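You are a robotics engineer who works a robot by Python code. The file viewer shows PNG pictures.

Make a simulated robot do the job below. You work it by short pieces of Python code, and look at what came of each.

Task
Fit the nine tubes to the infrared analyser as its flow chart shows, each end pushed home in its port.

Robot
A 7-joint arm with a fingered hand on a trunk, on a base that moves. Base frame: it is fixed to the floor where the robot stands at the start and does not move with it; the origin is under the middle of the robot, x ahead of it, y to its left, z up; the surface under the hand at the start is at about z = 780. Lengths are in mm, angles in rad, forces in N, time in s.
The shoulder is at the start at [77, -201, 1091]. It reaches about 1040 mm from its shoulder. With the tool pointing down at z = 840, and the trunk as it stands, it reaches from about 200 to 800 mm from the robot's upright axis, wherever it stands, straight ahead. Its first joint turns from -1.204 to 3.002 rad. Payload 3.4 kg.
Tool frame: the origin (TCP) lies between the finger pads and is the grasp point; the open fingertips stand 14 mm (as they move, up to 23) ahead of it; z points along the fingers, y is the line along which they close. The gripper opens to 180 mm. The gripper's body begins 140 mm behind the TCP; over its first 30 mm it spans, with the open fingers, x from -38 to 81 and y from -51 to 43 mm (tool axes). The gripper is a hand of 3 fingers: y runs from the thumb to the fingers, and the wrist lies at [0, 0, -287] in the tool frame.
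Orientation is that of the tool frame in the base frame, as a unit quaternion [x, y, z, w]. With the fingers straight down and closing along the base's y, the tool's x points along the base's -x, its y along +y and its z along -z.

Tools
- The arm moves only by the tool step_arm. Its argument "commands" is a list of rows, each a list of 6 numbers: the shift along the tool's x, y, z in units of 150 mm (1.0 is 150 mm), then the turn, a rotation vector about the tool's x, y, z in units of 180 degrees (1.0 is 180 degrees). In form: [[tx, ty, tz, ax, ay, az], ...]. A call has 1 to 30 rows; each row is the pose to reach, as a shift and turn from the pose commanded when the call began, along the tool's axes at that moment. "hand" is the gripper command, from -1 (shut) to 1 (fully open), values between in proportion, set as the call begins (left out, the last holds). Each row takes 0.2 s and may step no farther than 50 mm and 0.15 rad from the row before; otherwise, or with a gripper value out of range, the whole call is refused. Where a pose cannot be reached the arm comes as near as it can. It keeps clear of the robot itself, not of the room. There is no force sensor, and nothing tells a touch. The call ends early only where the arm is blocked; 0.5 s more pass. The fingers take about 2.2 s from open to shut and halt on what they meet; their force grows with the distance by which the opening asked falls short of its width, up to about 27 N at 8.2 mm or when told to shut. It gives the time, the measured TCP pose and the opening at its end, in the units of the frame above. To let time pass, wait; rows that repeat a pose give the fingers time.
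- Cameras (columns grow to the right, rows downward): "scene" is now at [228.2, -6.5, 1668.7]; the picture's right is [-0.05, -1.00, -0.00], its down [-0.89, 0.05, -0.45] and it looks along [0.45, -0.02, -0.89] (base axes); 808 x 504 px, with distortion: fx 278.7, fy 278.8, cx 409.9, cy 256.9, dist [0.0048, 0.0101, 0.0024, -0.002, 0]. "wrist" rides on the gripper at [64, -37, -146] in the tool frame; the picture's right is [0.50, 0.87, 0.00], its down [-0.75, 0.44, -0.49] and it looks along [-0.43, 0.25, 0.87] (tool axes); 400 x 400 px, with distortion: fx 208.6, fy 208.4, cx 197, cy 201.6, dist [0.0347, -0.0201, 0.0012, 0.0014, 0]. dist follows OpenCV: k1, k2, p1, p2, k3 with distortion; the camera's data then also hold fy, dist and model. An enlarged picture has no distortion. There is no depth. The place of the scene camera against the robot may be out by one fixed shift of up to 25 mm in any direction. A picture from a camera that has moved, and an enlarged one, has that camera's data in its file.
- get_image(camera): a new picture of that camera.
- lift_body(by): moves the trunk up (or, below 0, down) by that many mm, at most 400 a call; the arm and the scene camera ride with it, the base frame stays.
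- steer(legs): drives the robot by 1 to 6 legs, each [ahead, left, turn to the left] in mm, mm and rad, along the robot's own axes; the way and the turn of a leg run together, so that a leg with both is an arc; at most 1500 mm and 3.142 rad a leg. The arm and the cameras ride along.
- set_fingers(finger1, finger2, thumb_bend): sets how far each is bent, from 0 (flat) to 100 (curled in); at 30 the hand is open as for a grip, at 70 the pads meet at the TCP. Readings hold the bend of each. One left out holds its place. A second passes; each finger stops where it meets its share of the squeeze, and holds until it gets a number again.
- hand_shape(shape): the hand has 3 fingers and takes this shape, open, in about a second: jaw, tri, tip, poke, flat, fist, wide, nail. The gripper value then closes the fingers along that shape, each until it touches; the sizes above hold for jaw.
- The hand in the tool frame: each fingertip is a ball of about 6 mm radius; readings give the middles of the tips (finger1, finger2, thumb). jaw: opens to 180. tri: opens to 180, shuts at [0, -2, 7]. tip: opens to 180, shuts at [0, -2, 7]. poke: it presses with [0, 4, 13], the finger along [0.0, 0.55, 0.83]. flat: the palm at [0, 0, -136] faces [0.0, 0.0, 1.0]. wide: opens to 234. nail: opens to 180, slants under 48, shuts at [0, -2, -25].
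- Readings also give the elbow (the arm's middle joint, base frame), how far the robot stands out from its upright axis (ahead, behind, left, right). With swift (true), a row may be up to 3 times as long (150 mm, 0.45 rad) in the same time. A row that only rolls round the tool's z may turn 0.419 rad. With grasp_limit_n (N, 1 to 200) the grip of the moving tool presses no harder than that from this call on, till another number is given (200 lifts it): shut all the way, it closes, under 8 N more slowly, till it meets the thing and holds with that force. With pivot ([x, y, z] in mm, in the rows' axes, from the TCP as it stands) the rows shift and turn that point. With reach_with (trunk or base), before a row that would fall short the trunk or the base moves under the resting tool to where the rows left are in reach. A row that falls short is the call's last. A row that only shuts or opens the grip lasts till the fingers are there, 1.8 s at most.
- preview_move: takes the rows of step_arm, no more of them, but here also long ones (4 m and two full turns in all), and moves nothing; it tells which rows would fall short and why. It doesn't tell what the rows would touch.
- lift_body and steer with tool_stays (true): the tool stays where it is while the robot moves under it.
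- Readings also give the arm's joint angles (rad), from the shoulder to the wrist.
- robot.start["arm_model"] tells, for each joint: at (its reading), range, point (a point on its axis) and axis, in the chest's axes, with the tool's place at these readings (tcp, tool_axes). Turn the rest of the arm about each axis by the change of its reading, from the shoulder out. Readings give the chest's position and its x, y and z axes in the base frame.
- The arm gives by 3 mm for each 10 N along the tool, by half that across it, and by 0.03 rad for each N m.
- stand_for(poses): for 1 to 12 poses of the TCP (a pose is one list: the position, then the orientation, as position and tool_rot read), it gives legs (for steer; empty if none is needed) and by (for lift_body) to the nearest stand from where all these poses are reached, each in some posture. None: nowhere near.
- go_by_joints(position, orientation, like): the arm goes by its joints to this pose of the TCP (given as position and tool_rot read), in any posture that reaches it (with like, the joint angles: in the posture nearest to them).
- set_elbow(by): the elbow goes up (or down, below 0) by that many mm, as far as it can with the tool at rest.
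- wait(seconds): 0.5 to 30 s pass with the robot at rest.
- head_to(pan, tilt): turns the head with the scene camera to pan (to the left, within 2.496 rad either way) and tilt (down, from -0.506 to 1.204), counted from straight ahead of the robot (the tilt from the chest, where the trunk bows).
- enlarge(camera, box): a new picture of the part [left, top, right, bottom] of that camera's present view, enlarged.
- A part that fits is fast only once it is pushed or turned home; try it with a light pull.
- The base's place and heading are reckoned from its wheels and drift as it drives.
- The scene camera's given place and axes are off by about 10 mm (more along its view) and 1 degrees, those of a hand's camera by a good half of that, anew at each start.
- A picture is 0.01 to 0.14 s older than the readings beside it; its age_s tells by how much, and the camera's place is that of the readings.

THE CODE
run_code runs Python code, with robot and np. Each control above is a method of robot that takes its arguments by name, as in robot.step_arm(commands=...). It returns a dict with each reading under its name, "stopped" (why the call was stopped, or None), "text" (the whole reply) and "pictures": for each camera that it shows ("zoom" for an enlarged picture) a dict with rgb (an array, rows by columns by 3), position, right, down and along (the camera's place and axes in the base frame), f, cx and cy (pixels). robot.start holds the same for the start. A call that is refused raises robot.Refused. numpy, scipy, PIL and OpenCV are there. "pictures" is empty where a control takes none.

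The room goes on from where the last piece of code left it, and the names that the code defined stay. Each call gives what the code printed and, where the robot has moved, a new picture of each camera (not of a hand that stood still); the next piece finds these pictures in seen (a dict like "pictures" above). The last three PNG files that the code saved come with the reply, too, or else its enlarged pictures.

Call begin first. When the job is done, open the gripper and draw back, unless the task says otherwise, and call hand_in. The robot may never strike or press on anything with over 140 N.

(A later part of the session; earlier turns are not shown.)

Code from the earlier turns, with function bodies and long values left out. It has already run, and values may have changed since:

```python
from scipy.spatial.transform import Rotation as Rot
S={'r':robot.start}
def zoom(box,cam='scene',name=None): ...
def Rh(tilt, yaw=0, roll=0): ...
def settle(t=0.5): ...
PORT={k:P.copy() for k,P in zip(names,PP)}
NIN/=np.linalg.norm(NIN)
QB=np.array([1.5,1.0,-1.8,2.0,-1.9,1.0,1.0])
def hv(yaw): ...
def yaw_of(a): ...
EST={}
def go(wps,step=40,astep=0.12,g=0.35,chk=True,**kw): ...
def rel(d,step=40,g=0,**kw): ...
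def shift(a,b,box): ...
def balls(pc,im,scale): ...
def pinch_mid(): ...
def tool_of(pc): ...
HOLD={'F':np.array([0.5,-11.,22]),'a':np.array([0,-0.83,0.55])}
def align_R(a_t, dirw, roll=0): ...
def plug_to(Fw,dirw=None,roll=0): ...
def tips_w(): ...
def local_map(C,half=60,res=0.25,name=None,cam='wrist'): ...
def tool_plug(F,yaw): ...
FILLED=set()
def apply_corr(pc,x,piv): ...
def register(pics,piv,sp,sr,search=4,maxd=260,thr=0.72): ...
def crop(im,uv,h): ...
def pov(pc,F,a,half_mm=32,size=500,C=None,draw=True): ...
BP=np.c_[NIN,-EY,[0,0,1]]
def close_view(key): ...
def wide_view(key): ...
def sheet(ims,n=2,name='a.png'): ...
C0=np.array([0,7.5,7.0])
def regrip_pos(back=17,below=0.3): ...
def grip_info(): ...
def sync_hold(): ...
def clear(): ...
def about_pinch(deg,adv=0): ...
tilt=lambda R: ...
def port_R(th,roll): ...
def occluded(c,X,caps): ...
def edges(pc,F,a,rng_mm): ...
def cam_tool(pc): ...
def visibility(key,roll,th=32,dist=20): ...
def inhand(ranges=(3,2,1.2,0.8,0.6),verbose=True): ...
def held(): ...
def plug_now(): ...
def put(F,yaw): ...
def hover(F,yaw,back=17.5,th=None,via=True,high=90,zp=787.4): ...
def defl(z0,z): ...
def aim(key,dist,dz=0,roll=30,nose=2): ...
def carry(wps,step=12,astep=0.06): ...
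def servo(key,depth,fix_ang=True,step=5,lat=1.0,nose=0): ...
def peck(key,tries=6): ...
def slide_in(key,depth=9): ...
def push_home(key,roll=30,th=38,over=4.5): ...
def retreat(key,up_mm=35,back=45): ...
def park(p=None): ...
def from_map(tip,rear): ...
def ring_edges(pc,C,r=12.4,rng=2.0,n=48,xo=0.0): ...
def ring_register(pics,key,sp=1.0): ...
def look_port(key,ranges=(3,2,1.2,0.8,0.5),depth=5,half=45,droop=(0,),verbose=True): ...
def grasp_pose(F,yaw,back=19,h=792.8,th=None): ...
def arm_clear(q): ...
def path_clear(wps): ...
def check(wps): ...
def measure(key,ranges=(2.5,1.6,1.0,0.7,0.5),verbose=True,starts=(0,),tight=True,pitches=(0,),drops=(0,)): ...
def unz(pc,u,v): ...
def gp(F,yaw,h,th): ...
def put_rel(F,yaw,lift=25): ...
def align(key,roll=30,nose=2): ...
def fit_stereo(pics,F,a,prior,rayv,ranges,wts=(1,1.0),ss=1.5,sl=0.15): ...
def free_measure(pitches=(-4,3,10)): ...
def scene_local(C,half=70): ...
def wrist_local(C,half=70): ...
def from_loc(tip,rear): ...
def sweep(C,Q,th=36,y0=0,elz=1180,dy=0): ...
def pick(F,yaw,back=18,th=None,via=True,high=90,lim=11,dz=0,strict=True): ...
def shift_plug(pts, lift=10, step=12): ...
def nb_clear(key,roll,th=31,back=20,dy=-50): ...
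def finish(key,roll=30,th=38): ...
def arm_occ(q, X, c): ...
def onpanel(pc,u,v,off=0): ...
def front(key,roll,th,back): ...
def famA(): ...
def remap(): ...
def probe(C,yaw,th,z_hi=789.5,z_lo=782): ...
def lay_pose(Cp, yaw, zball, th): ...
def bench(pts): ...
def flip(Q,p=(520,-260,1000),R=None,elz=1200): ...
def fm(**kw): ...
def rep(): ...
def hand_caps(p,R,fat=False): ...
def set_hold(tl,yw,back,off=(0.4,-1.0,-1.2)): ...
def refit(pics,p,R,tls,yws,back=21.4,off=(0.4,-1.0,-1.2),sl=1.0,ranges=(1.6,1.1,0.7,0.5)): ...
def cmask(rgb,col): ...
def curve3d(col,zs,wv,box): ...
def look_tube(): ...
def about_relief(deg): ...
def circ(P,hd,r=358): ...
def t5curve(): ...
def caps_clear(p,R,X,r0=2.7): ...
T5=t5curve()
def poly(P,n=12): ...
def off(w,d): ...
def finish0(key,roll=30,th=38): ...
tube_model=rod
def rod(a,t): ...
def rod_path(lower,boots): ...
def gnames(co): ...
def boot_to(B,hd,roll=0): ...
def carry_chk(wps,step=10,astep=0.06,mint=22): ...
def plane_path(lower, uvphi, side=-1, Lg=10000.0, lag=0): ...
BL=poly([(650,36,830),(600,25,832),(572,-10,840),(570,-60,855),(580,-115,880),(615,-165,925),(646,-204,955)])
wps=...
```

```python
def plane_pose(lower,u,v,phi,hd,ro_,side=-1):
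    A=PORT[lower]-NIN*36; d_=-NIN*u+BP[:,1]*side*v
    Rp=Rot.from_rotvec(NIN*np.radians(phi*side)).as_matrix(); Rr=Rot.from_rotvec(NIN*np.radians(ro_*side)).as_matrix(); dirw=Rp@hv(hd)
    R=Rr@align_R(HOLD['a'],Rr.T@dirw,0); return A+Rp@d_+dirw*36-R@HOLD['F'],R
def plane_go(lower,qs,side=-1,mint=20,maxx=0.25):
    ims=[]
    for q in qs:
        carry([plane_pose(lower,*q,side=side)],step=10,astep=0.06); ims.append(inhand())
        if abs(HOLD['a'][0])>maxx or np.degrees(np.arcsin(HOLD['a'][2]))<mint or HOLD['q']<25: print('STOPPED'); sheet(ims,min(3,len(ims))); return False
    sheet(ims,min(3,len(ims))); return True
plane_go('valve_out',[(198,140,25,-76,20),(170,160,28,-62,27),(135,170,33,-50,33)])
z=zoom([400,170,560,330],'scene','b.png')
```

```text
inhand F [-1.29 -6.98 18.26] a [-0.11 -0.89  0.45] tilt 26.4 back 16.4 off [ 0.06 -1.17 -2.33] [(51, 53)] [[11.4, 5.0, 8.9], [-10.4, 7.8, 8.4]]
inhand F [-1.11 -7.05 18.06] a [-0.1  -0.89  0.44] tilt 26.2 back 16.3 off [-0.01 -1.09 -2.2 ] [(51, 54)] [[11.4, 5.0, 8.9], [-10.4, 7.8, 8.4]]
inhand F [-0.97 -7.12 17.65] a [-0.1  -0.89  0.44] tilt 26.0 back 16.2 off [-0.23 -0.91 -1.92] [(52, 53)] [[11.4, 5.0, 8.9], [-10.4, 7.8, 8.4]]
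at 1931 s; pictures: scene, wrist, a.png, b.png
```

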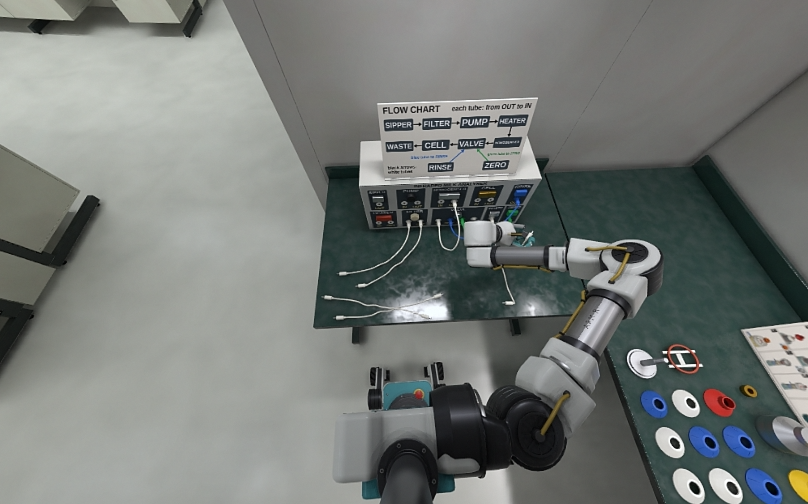

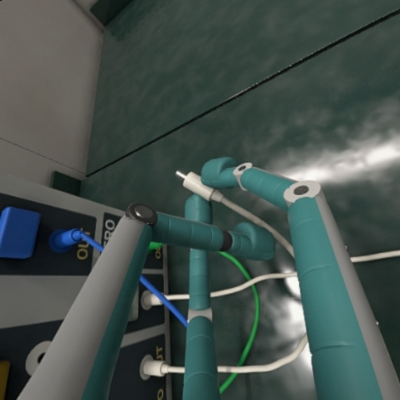

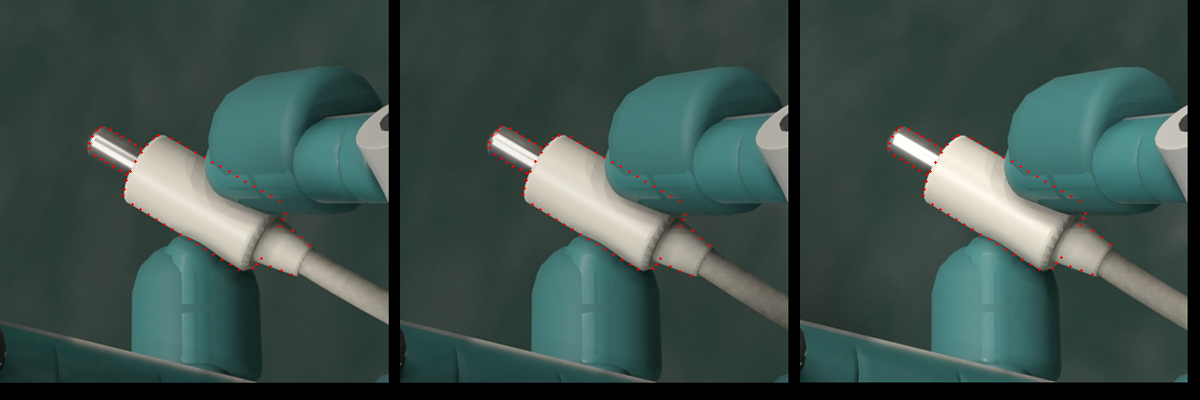

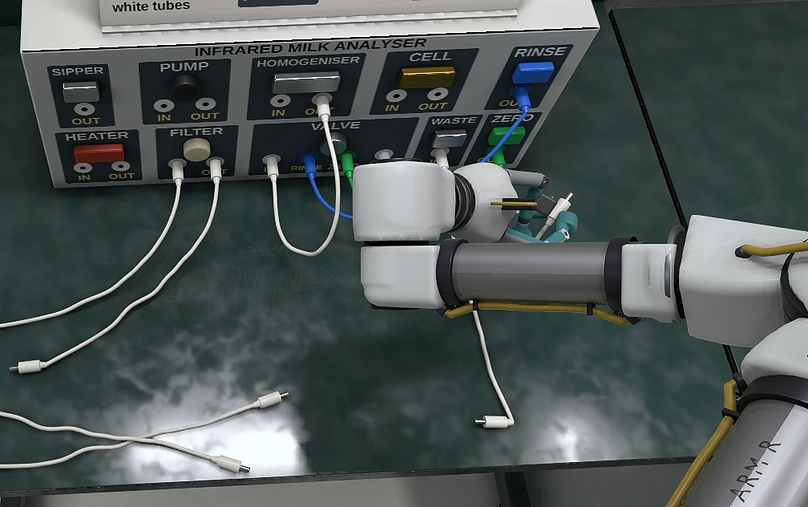

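```python
ok=plane_go('valve_out',[(100,165,42,-34,40),(70,150,58,-17,44),(58,138,76,-6,45)])
if ok: carry([aim('cell_in',45,3,-44,0)],step=10); sheet([inhand()],1,'b.png')
```

```text
inhand F [-1.48 -6.7  18.25] a [-0.14 -0.87  0.48] tilt 28.6 back 16.2 off [-0.25 -0.97 -1.82] [(39, 46)] [[11.4, 5.0, 8.9], [-10.4, 7.8, 8.4]]
inhand F [-1.61 -6.61 18.59] a [-0.14 -0.86  0.49] tilt 29.3 back 16.4 off [-0.22 -1.06 -1.93] [(45, 52)] [[11.4, 5.0, 8.9], [-10.4, 7.8, 8.4]]
inhand F [-1.   -7.23 17.33] a [-0.12 -0.9   0.43] tilt 25.5 back 16.1 off [-0.35 -0.79 -1.74] [(49, 52)] [[11.4, 5.0, 8.9], [-10.4, 7.8, 8.4]]
inhand F [-0.84 -7.45 16.8 ] a [-0.11 -0.91  0.41] tilt 24.0 back 16.0 off [-0.4  -0.69 -1.64] [(51, 54)] [[11.4, 5.0, 8.9], [-10.4, 7.8, 8.4]]
at 1940 s; pictures: scene, wrist, a.png, b.png
```

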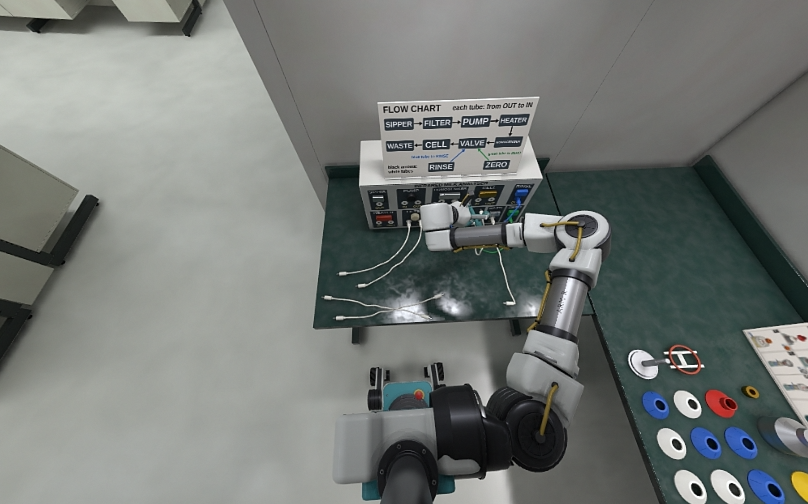

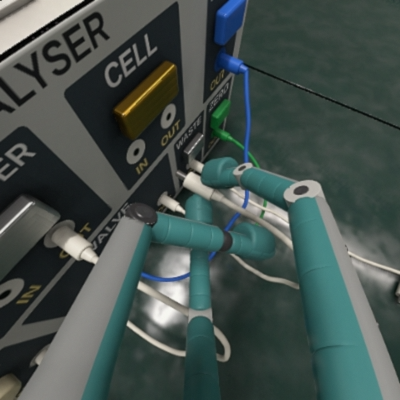

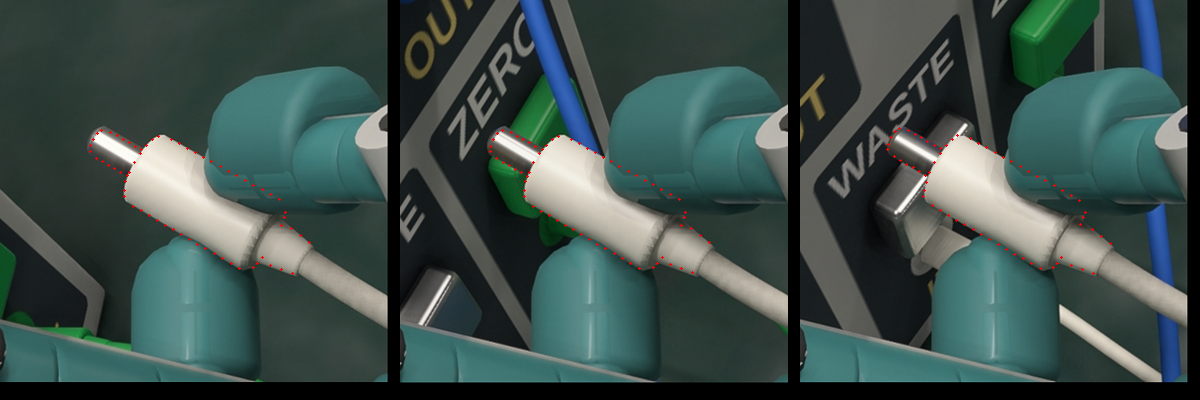

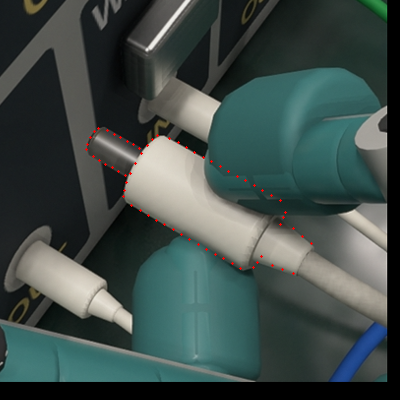

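```python
def panel_clear(p,R,key):
    return [round(float(min((PORT[key]-a)@NIN,(PORT[key]-b)@NIN)-r),1) for a,b,r in hand_caps(p,R,True)]
for d_ in (22,0,-9): print(d_,panel_clear(*aim('cell_in',d_,0,-44,0),'cell_in'),caps_clear(*aim('cell_in',d_,0,-44,0),T5))
ims=align('cell_in',-44,nose=1); sheet(ims,1)
```

```text
22 [95.9, 65.8, 57.7, 41.3, 85.3, 58.5, 52.3, 37.8, 33.0, 33.0, 77.4, 63.8] 3.9
0 [73.9, 43.8, 35.7, 19.3, 63.3, 36.5, 30.3, 15.8, 11.0, 11.0, 55.4, 41.8] 2.2
-9 [64.9, 34.8, 26.7, 10.3, 54.3, 27.5, 21.3, 6.8, 2.0, 2.0, 46.4, 32.8] 1.6
tip [-20.81  -2.7   -3.2 ] ang [-0.62 -1.08] [(51, 53), (24, 28)] tilt 25/26 back 16.5 s 1.1 off [ 0.05 -1.44 -2.9 ] | 2 ports  | ring 72 
tip [-8.43 -0.02 -0.52] ang [0.75 1.09] [(49, 52), (26, 29)] tilt 27/25 back 16.3 s 1.4 off [-0.   -1.26 -2.66] | ring 63  | ring 68
at 1943 s; pictures: scene, wrist, a.png
```

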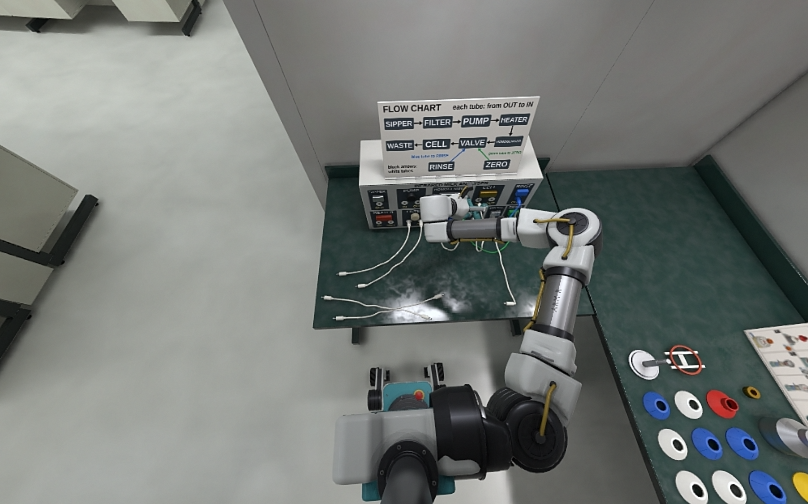

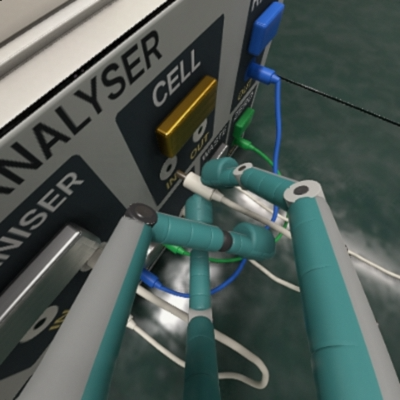

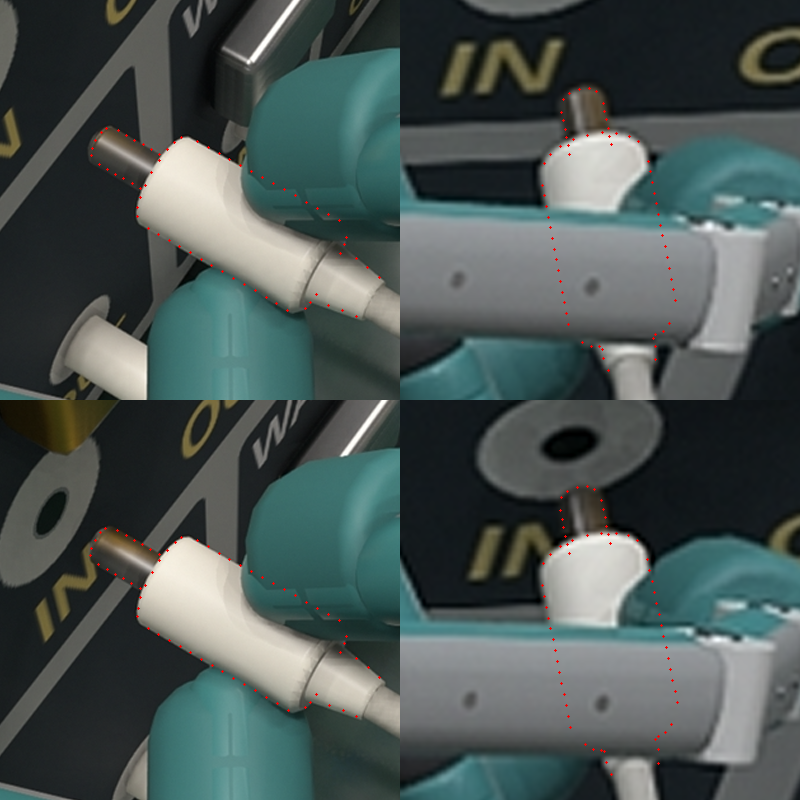

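```python
finish0('cell_in',-42,37)
```

```text
tip [-2.99  0.1   0.47] ang [0.53 0.13] [(50, 51), (26, 29)] tilt 27/26 back 16.4 s 0.9 off [ 0.09 -1.35 -2.69] | ring 54  | ring 67 
tip [0.91 0.01 0.14] ang [-1.07 -3.42] [(44, 46), (22, 23)] tilt 27/30 back 16.6 s -0.4 off [ 0.09 -1.59 -2.72] | ring 53  | ring 59 
ENTERED
gap 0.78 F off [-0.08 -0.19] ang [ 7.15 10.94] [(37, 37), (17, 17)] | ring 46 [ 0.42 -1.18 -0.32] | ring 51 [-1.22  0
   back 17.0 off [ 1.58 -2.48 -7.3 ] [[11.4, 5.0, 8.9], [-10.4, 7.8, 8.4]]
gap 4.54 F off [-0.38 -0.68] ang [4.72 9.64] [(52, 53), (25, 25)] | ring 50 [ 0.48 -1.17 -0.52] | ring 59 [-1.06  0
gap 5.14 F off [-0.34 -0.5 ] ang [3.02 5.26] [(50, 50), (41, 41)] | ring 51 [ 0.27 -0.35  0.37] | 3 ports rms 0.03 
regrip corr [-0.17  0.48  0.93]
gap 1.95 F off [-0.05 -0.14] ang [1.91 3.46] [(39, 39), (28, 30)] | ring 47 [ 0.94 -0.75  0.02] | 3 ports rms 0.03 
   back 18.1 off [-1.35  0.5   0.81] [[9.7, 4.0, 9.1], [-10.7, 5.2, 8.9]]
gap 0.12 F off [-0.   -0.06] ang [-0.13 -0.96] [(30, 30), (17, 18)] | ring 46 [ 1.13 -0.16 -0.37] | 3 ports rms 0.03 
   back 17.7 off [-0.15  1.1   1.44] [[11.2, 7.8, 8.7], [-8.4, 7.0, 9.2]]
   arm give [-1.1   1.71  0.86]
gap 0.70 F off [0.11 0.36] ang [-2.22 -6.09] [(41, 41), (38, 40)] | ring 47 [-0.12  0.66 -0.65] | 3 ports rms 0.03 
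NOT LATCHED
Traceback (most recent call last):
  File "code210", line 1, in <module>
    finish0('cell_in',-42,37)
    ~~~~~~~^^^^^^^^^^^^^^^^^^
  File "code190", line 6, in finish0
    if not ok: raise RuntimeError('not latched')
               ^^^^^^^^^^^^^^^^^^^^^^^^^^^^^^^^^
RuntimeError: not latched
at 1959 s; pictures: scene, wrist, a.png
```

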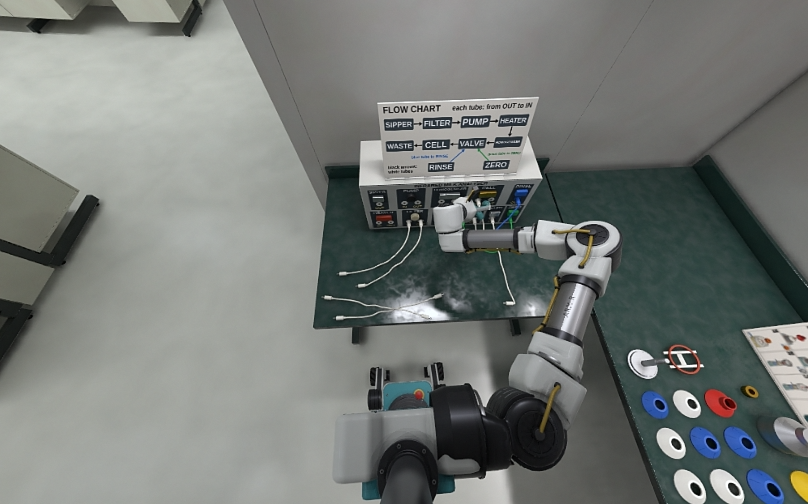

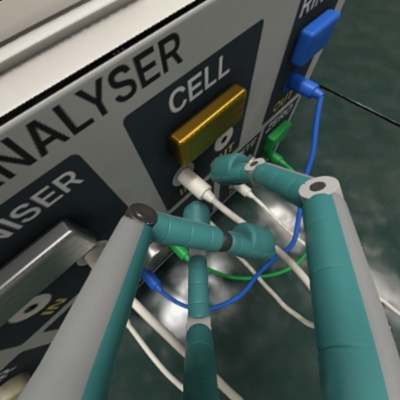

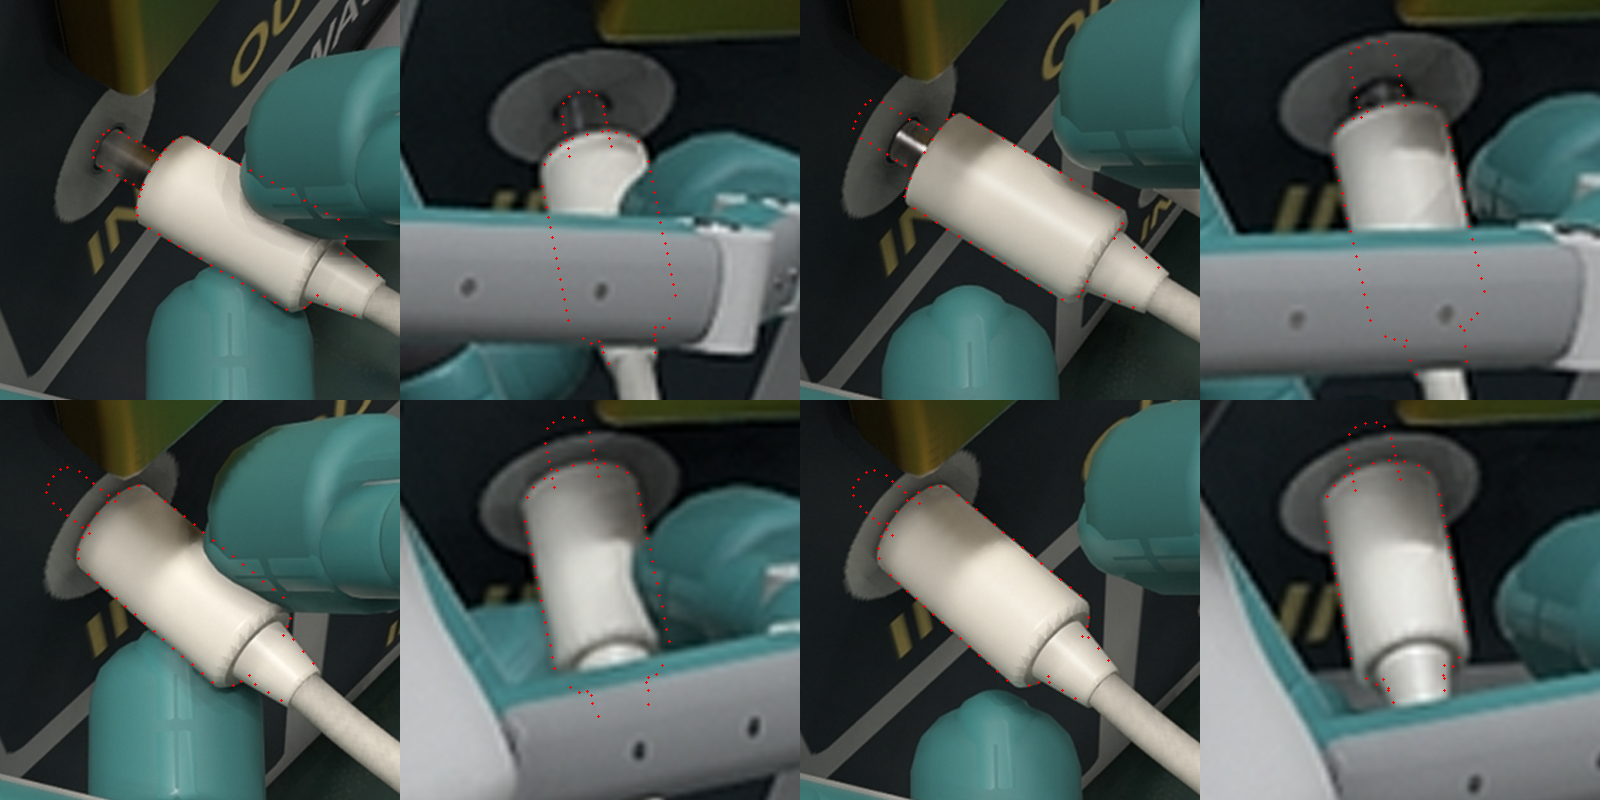

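```python
up=np.cross(EST['R'][:,0],NIN); go([(EST['p']+up*22-NIN*8,None,7),(EST['p']+up*35+[0,-10,15]-NIN*25,None,15)],chk=False,g=0.5)
def view_pose(key,roll,th=36,lift=45,back=35):
    R=port_R(th,roll); up=np.cross(R[:,0],NIN); return PORT[key]-NIN*back+up*lift-R@C0,R
go([view_pose('cell_in',-10,lift=55,back=40),view_pose('cell_in',25)],g=0.5); settle()
im=look_port('cell_in',depth=[9,11],ranges=(2.5,1.6,1,0.6)); sheet([im],1)
```

```text
gap -0.08 F off [-0.17  0.1 ] ang [-0.49 -0.24] [(24, 25), (22, 25)] | ring 43 [ 0.45 -0.14 -0.05] | ring 38 [-2.51  1
at 1964 s; pictures: scene, wrist, a.png
```

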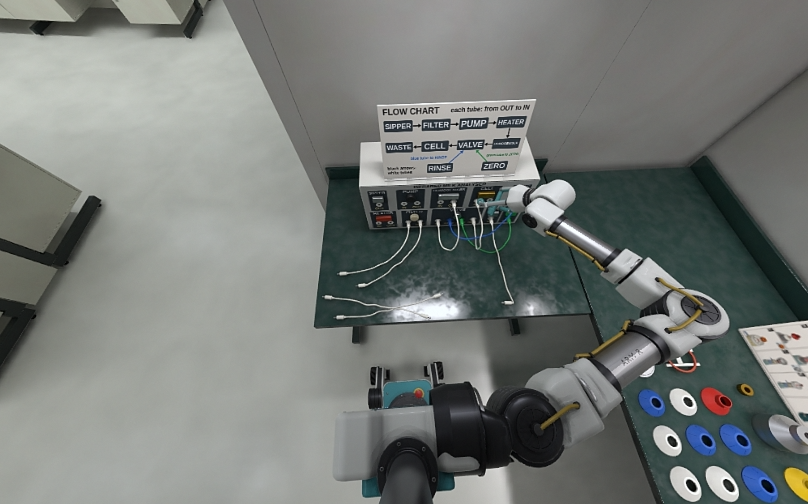

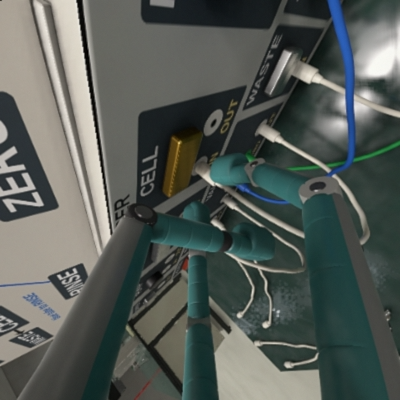

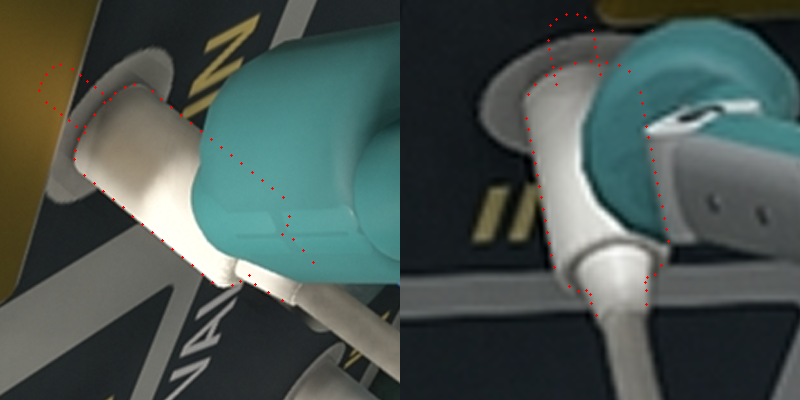

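```python
FILLED.add('cell_in')
go([(EST['p']+[-50,-20,30],None)],g=0.5)
flip(QB); im=remap()
```

```text
True [ 0.63  1.38 -0.43  1.71 -1.99  1.33  0.57]
t: 1972.9
position: [518.3, -261.0, 999.0]
tool_rot: [-0.555, 0.79, -0.212, 0.149]
grip_width: 50.5
shape: fingers
bend: [64.0, 64.0, 100.0]
fingertips: [[16.9, 10.3, 8.2], [-16.9, 9.8, 6.9], [0.0, 54
[1.504, 1.487, -1.363, 1.728, -1.864, 1.236, 0.618] [43.4, -316.3, 1236.6]
at 1977 s; pictures: scene, wrist, a.png
```

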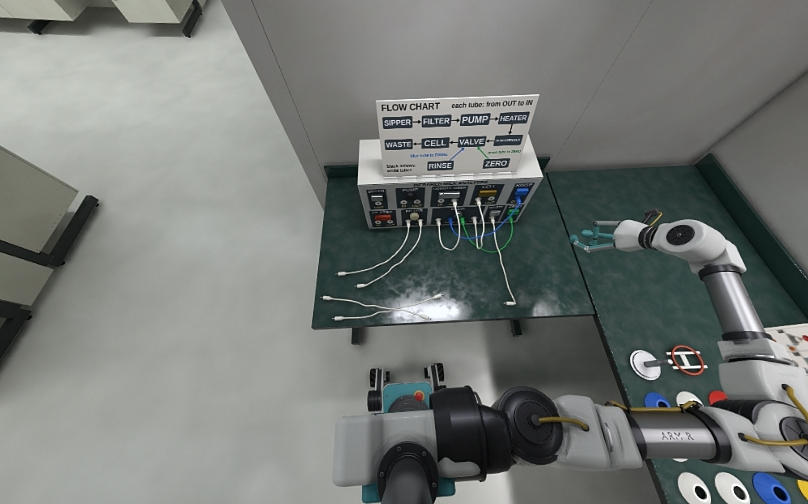

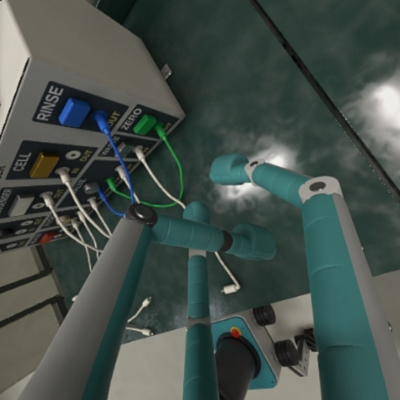

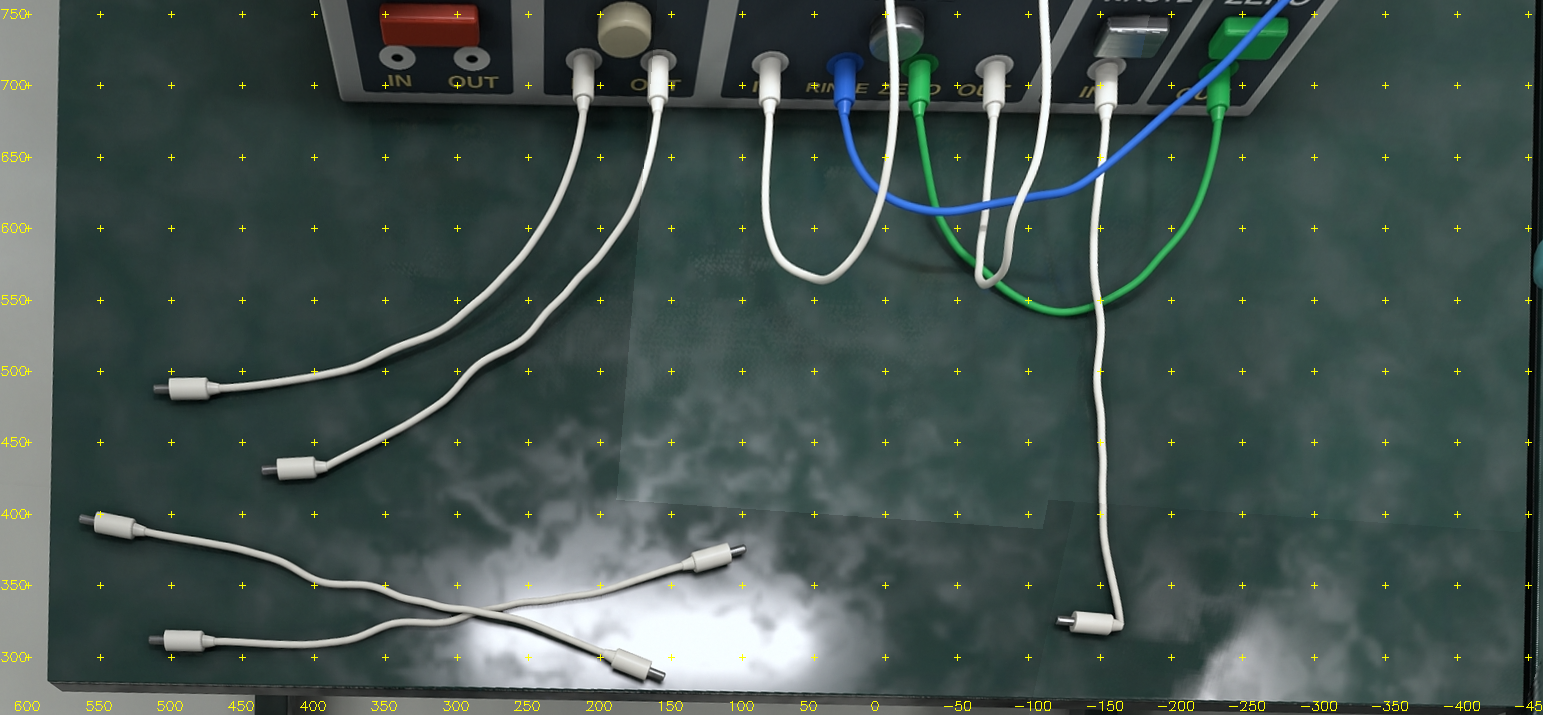

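```python
F,yw=from_map((1058,620),(1111,624)); print(F,yw)
go([(np.array([380,-200,950.]),Rh(35,80))],g=0.5); print(S['r']['joint angles'],S['r']['elbow'])
ims=pick(F,yw,back=17,th=37,lim=12,high=60); sheet(ims,3)
```

```text
[ 325.16 -131.67  787.4 ] 85.68397248013446
[1.325, 1.618, -1.522, 1.477, -0.911, 1.361, -1.688] [-4.7, -325.8, 1232.5]
plug [ 325.96 -131.79  788.55] yaw 83.7 pitch 3.0 [(56, 57)] moved [ 0.79 -0.12  1.15]
at table: shift [-0.62  0.03 -0.02] [(59, 59)] z meas/cmd 800.1/798.9 finger defl [5.44 0.31] [ 3.91 -3.27]
at table: shift [-0.62  0.03 -0.02] [(59, 59)] z meas/cmd 798.7/799.4 finger defl [1.49 3.34] [-0.93 -3.32]
at table: shift [-0.62  0.03 -0.02] [(59, 59)] z meas/cmd 799.5/799.9 finger defl [-0.28 -0.05] [-0.79 -0.82]
inhand F [-2.36 -3.75 15.99] a [ 0.02 -0.89  0.45] tilt 26.8 back 12.2 off [-2.33 -1.24 -2.33] [(36, 38)] [[6.1, 4.6, 6.7], [-16.1, 7.2, 9.6]]
Traceback (most recent call last):
  File "code213", line 3, in <module>
    ims=pick(F,yw,back=17,th=37,lim=12,high=60); sheet(ims,3)
  File "code103", line 24, in pick
    if strict and (abs(t[0][1]-t[1][1])>4 or abs(t[0][0]+t[1][0])>6 or abs(HOLD['a'][0])>0.13): sheet(ims,3); raise RuntimeError('skewed grip')
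                                                                                                              ^^^^^^^^^^^^^^^^^^^^^^^^^^^^^^^^^
RuntimeError: skewed grip
at 2000 s; pictures: scene, wrist, a.png
```

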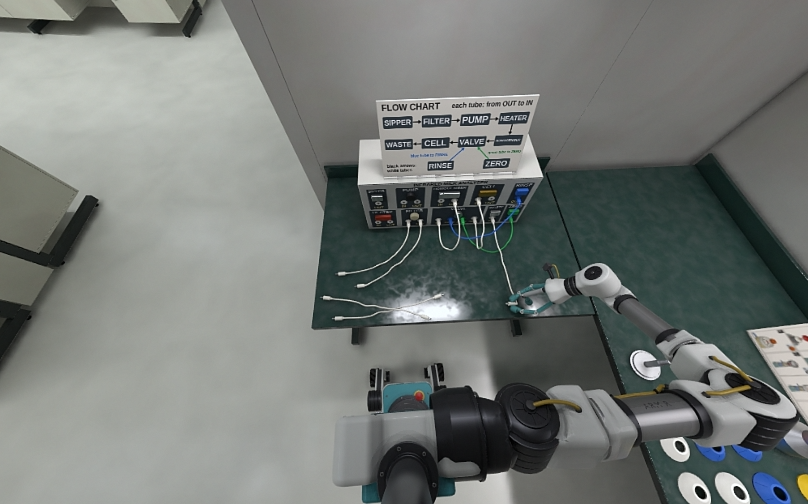

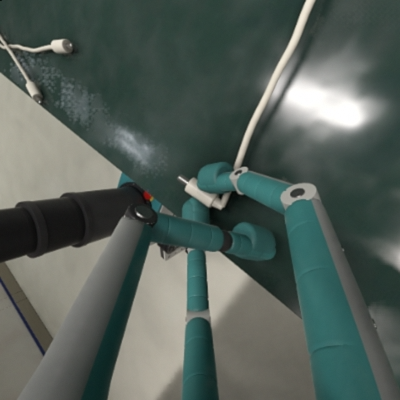

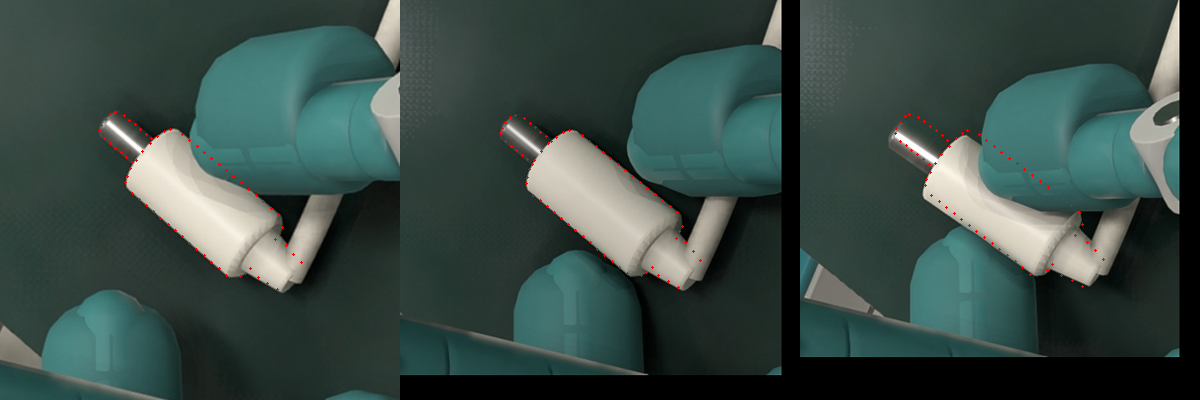

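```python
Fw,aw=plug_now(); print(Fw,yaw_of(aw)); B=Fw-aw*36
pts_=[tuple((B+np.array([dx,dy,0])+hv(h)*36)[:2])+(h,) for dx,dy,h in ((3,3,105),(8,8,128))]
shift_plug(pts_,lift=12); print(S['r']['joint angles'])
rel([0,0,25]); settle(); sheet([wrist_local([310,-130],60)],1)
```

```text
[ 322.89 -134.1   805.39] 82.25960113922707
held True
[1.244, 1.356, -1.634, 1.395, -1.08, 1.567, -2.332]
at 2008 s; pictures: scene, wrist, a.png
```

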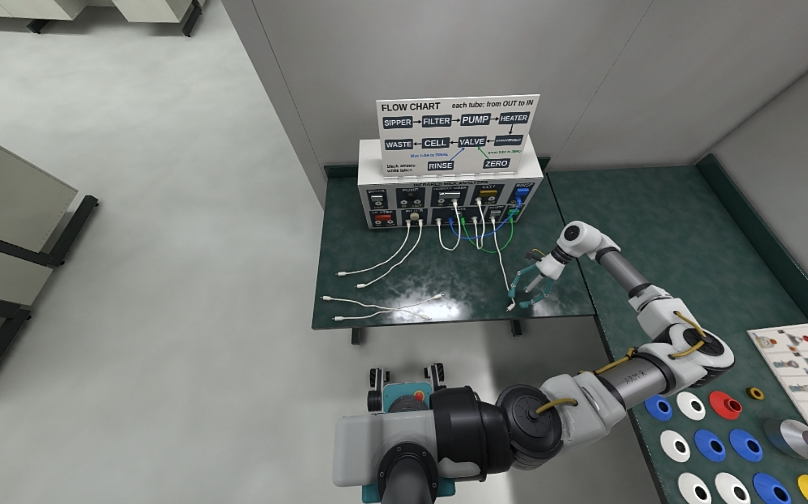

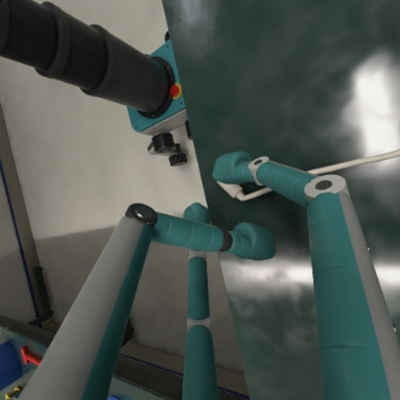

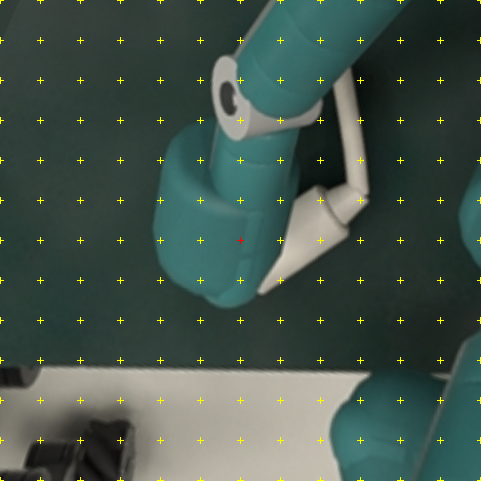

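```python
sheet([scene_local([310,-140],60)],1)
```

```text
Traceback (most recent call last):
  File "code215", line 1, in <module>
    sheet([scene_local([310,-140],60)],1)
           ~~~~~~~~~~~^^^^^^^^^^^^^^^
  File "code85", line 29, in scene_local
    im=top([sz(C)],[C[0],C[1],787.4],half,0.25); S['loc']=(np.array([C[0],C[1],787.4]),half); return im
            ~~^^^
  File "code27", line 36, in sz
    w=fsn(img('scene')); uv=proj(w,X); return fsn(zc('scene',uv[0],uv[1],42))
                            ~~~~^^^^^
  File "code3", line 13, in proj
    P=np.atleast_2d(np.array(P,float))-np.array(pic['position'])
      ~~~~~~~~~~~~~~~~~~~~~~~~~~~~~~~~^~~~~~~~~~~~~~~~~~~~~~~~~~
ValueError: operands could not be broadcast together with shapes (1,2) (3,)
at 2008 s; pictures: none, as the robot has not moved
```

```python
sheet([scene_local([310,-140,787],60)],1)
```

```text
at 2008 s; pictures: a.png
```

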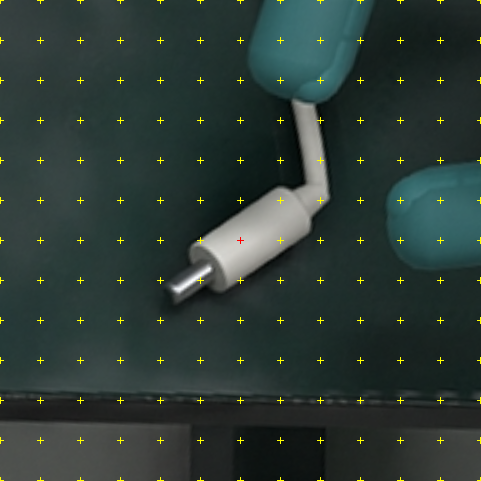

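```python
F,yw=from_loc((172,293),(298,206)); print(F,yw)
ims=pick(F,yw,back=18.5,th=37,lim=12,high=50); sheet(ims,3)
```

```text
[ 303.36 -132.58  787.4 ] 124.62415507994896
plug [ 303.31 -132.33  788.4 ] yaw 123.3 pitch 3.2 [(60, 61)] moved [-0.05  0.25  1.  ]
at table: shift [ 0.48  0.95 -0.72] [(62, 63)] z meas/cmd 798.9/798.9 finger defl [-8.01 -1.05] [5.25 0.09]
at table: shift [ 0.48  0.95 -0.72] [(62, 63)] z meas/cmd 799.1/799.4 finger defl [-0.01  0.02] [ 0.06 -0.03]
inhand F [ 0.79 -8.38 19.95] a [ 0.04 -0.84  0.55] tilt 33.1 back 18.1 off [-0.19 -1.02 -1.56] [(53, 56)] [[11.1, 6.5, 9.0], [-11.3, 5.0, 8.0]]
at 2021 s; pictures: scene, wrist, a.png
```

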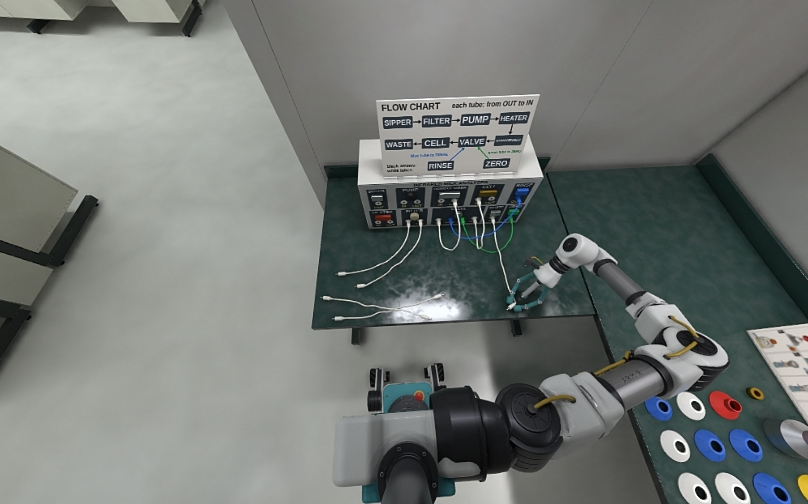

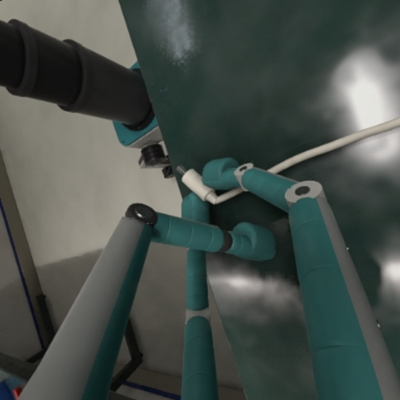

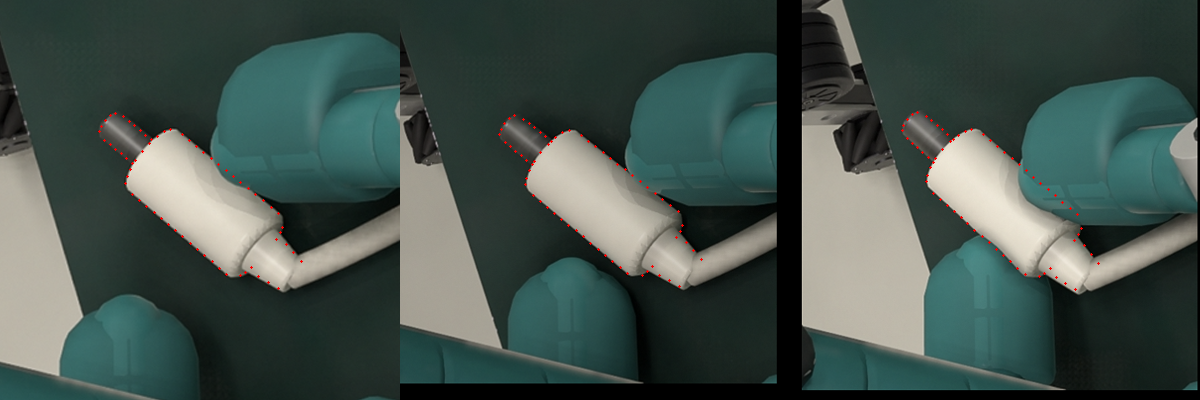

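```python
T6=T5-np.c_[np.zeros(len(T5)),T5[:,1],np.zeros(len(T5))]+np.c_[np.zeros(len(T5)),np.linspace(-64,-54,len(T5)),np.zeros(len(T5))]
wps=[boot_to((338,-150,850),122),boot_to((375,-130,920),115),boot_to((430,-115,965),85),boot_to((480,-112,985),45,8),boot_to((540,-112,980),12,22),aim('cell_out',45,5,30)]
print(check(wps),[(float(caps_clear(p,R,T6)),float(caps_clear(p,R,BL))) for p,R in wps+[aim('cell_out',-10,0,30)]],visibility('cell_out',30))
carry_chk(wps[:3]); z=zoom([400,170,560,330],'scene','b.png')
```

```text
every row is in reach [(144.3, 170.9), (123.6, 159.4), (90.7, 138.6), (70.7, 110.2), (42.3, 65.6), (20.7, 31.6), (18.9, 21.6)] 29/32
inhand F [ 0.81 -8.21 20.27] a [ 0.04 -0.83  0.56] tilt 33.9 back 18.2 off [-0.12 -1.11 -1.63] [(52, 55)] [[11.1, 6.5, 9.0], [-11.3, 5.0, 8.0]]
inhand F [ 1.15 -8.38 19.88] a [ 0.07 -0.84  0.54] tilt 32.5 back 18.1 off [-0.05 -1.07 -1.67] [(55, 55)] [[11.1, 6.5, 9.0], [-11.3, 5.0, 8.0]]
inhand F [ 1.16 -8.2  20.14] a [ 0.07 -0.83  0.55] tilt 33.1 back 17.9 off [-0.73 -1.21 -1.75] [(50, 51)] [[9.6, 6.1, 9.2], [-11.3, 5.0, 8.0]]
at 2029 s; pictures: scene, wrist, a.png, b.png
```

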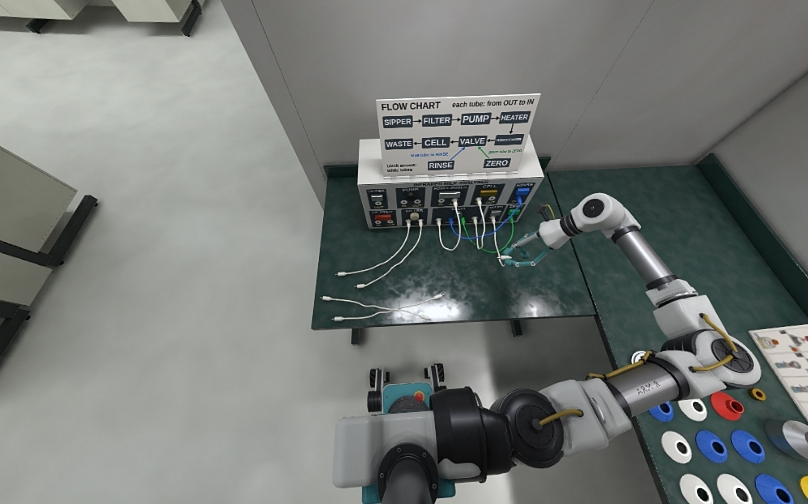

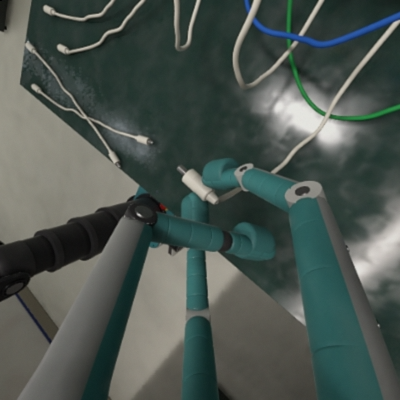

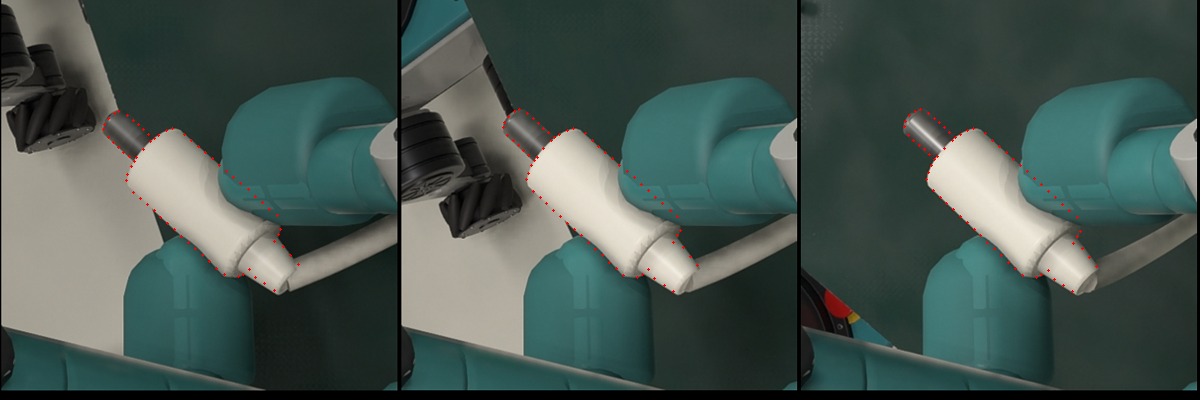

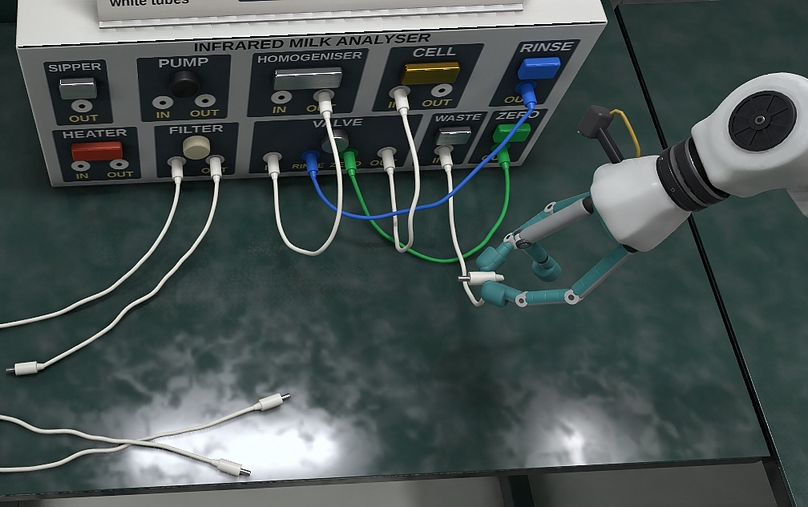

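```python
if carry_chk([boot_to((480,-112,985),50,8),boot_to((540,-112,980),12,22),aim('cell_out',45,5,30)]):
    ims=align('cell_out',30); sheet(ims,1,'b.png')
```

```text
inhand F [ 1.24 -7.98 20.47] a [ 0.08 -0.83  0.56] tilt 33.9 back 18.0 off [-0.65 -1.31 -1.86] [(48, 51)] [[9.6, 6.1, 9.2], [-11.3, 5.0, 8.0]]
inhand F [ 1.41 -8.02 20.07] a [ 0.08 -0.83  0.55] tilt 33.4 back 18.3 off [-0.48 -1.21 -1.76] [(47, 52)] [[10.3, 6.9, 8.5], [-11.3, 5.0, 8.0]]
inhand F [ 1.44 -8.03 19.95] a [ 0.08 -0.83  0.55] tilt 33.4 back 18.2 off [-0.54 -1.16 -1.68] [(52, 56)] [[10.3, 6.9, 8.5], [-11.3, 5.0, 8.0]]
tip [-21.26   0.77   1.11] ang [-0.57  1.3 ] [(54, 54), (33, 36)] tilt 36/34 back 18.6 s 1.3 off [-0.36 -1.26 -1.81] | 1 ports  | ring 72 
tip [-7.2   1.13 -0.41] ang [1.07 0.72] [(50, 51), (32, 35)] tilt 36/36 back 18.8 s -0.2 off [-0.13 -1.77 -2.43] | ring 70  | ring 67
at 2041 s; pictures: scene, wrist, a.png, b.png
```

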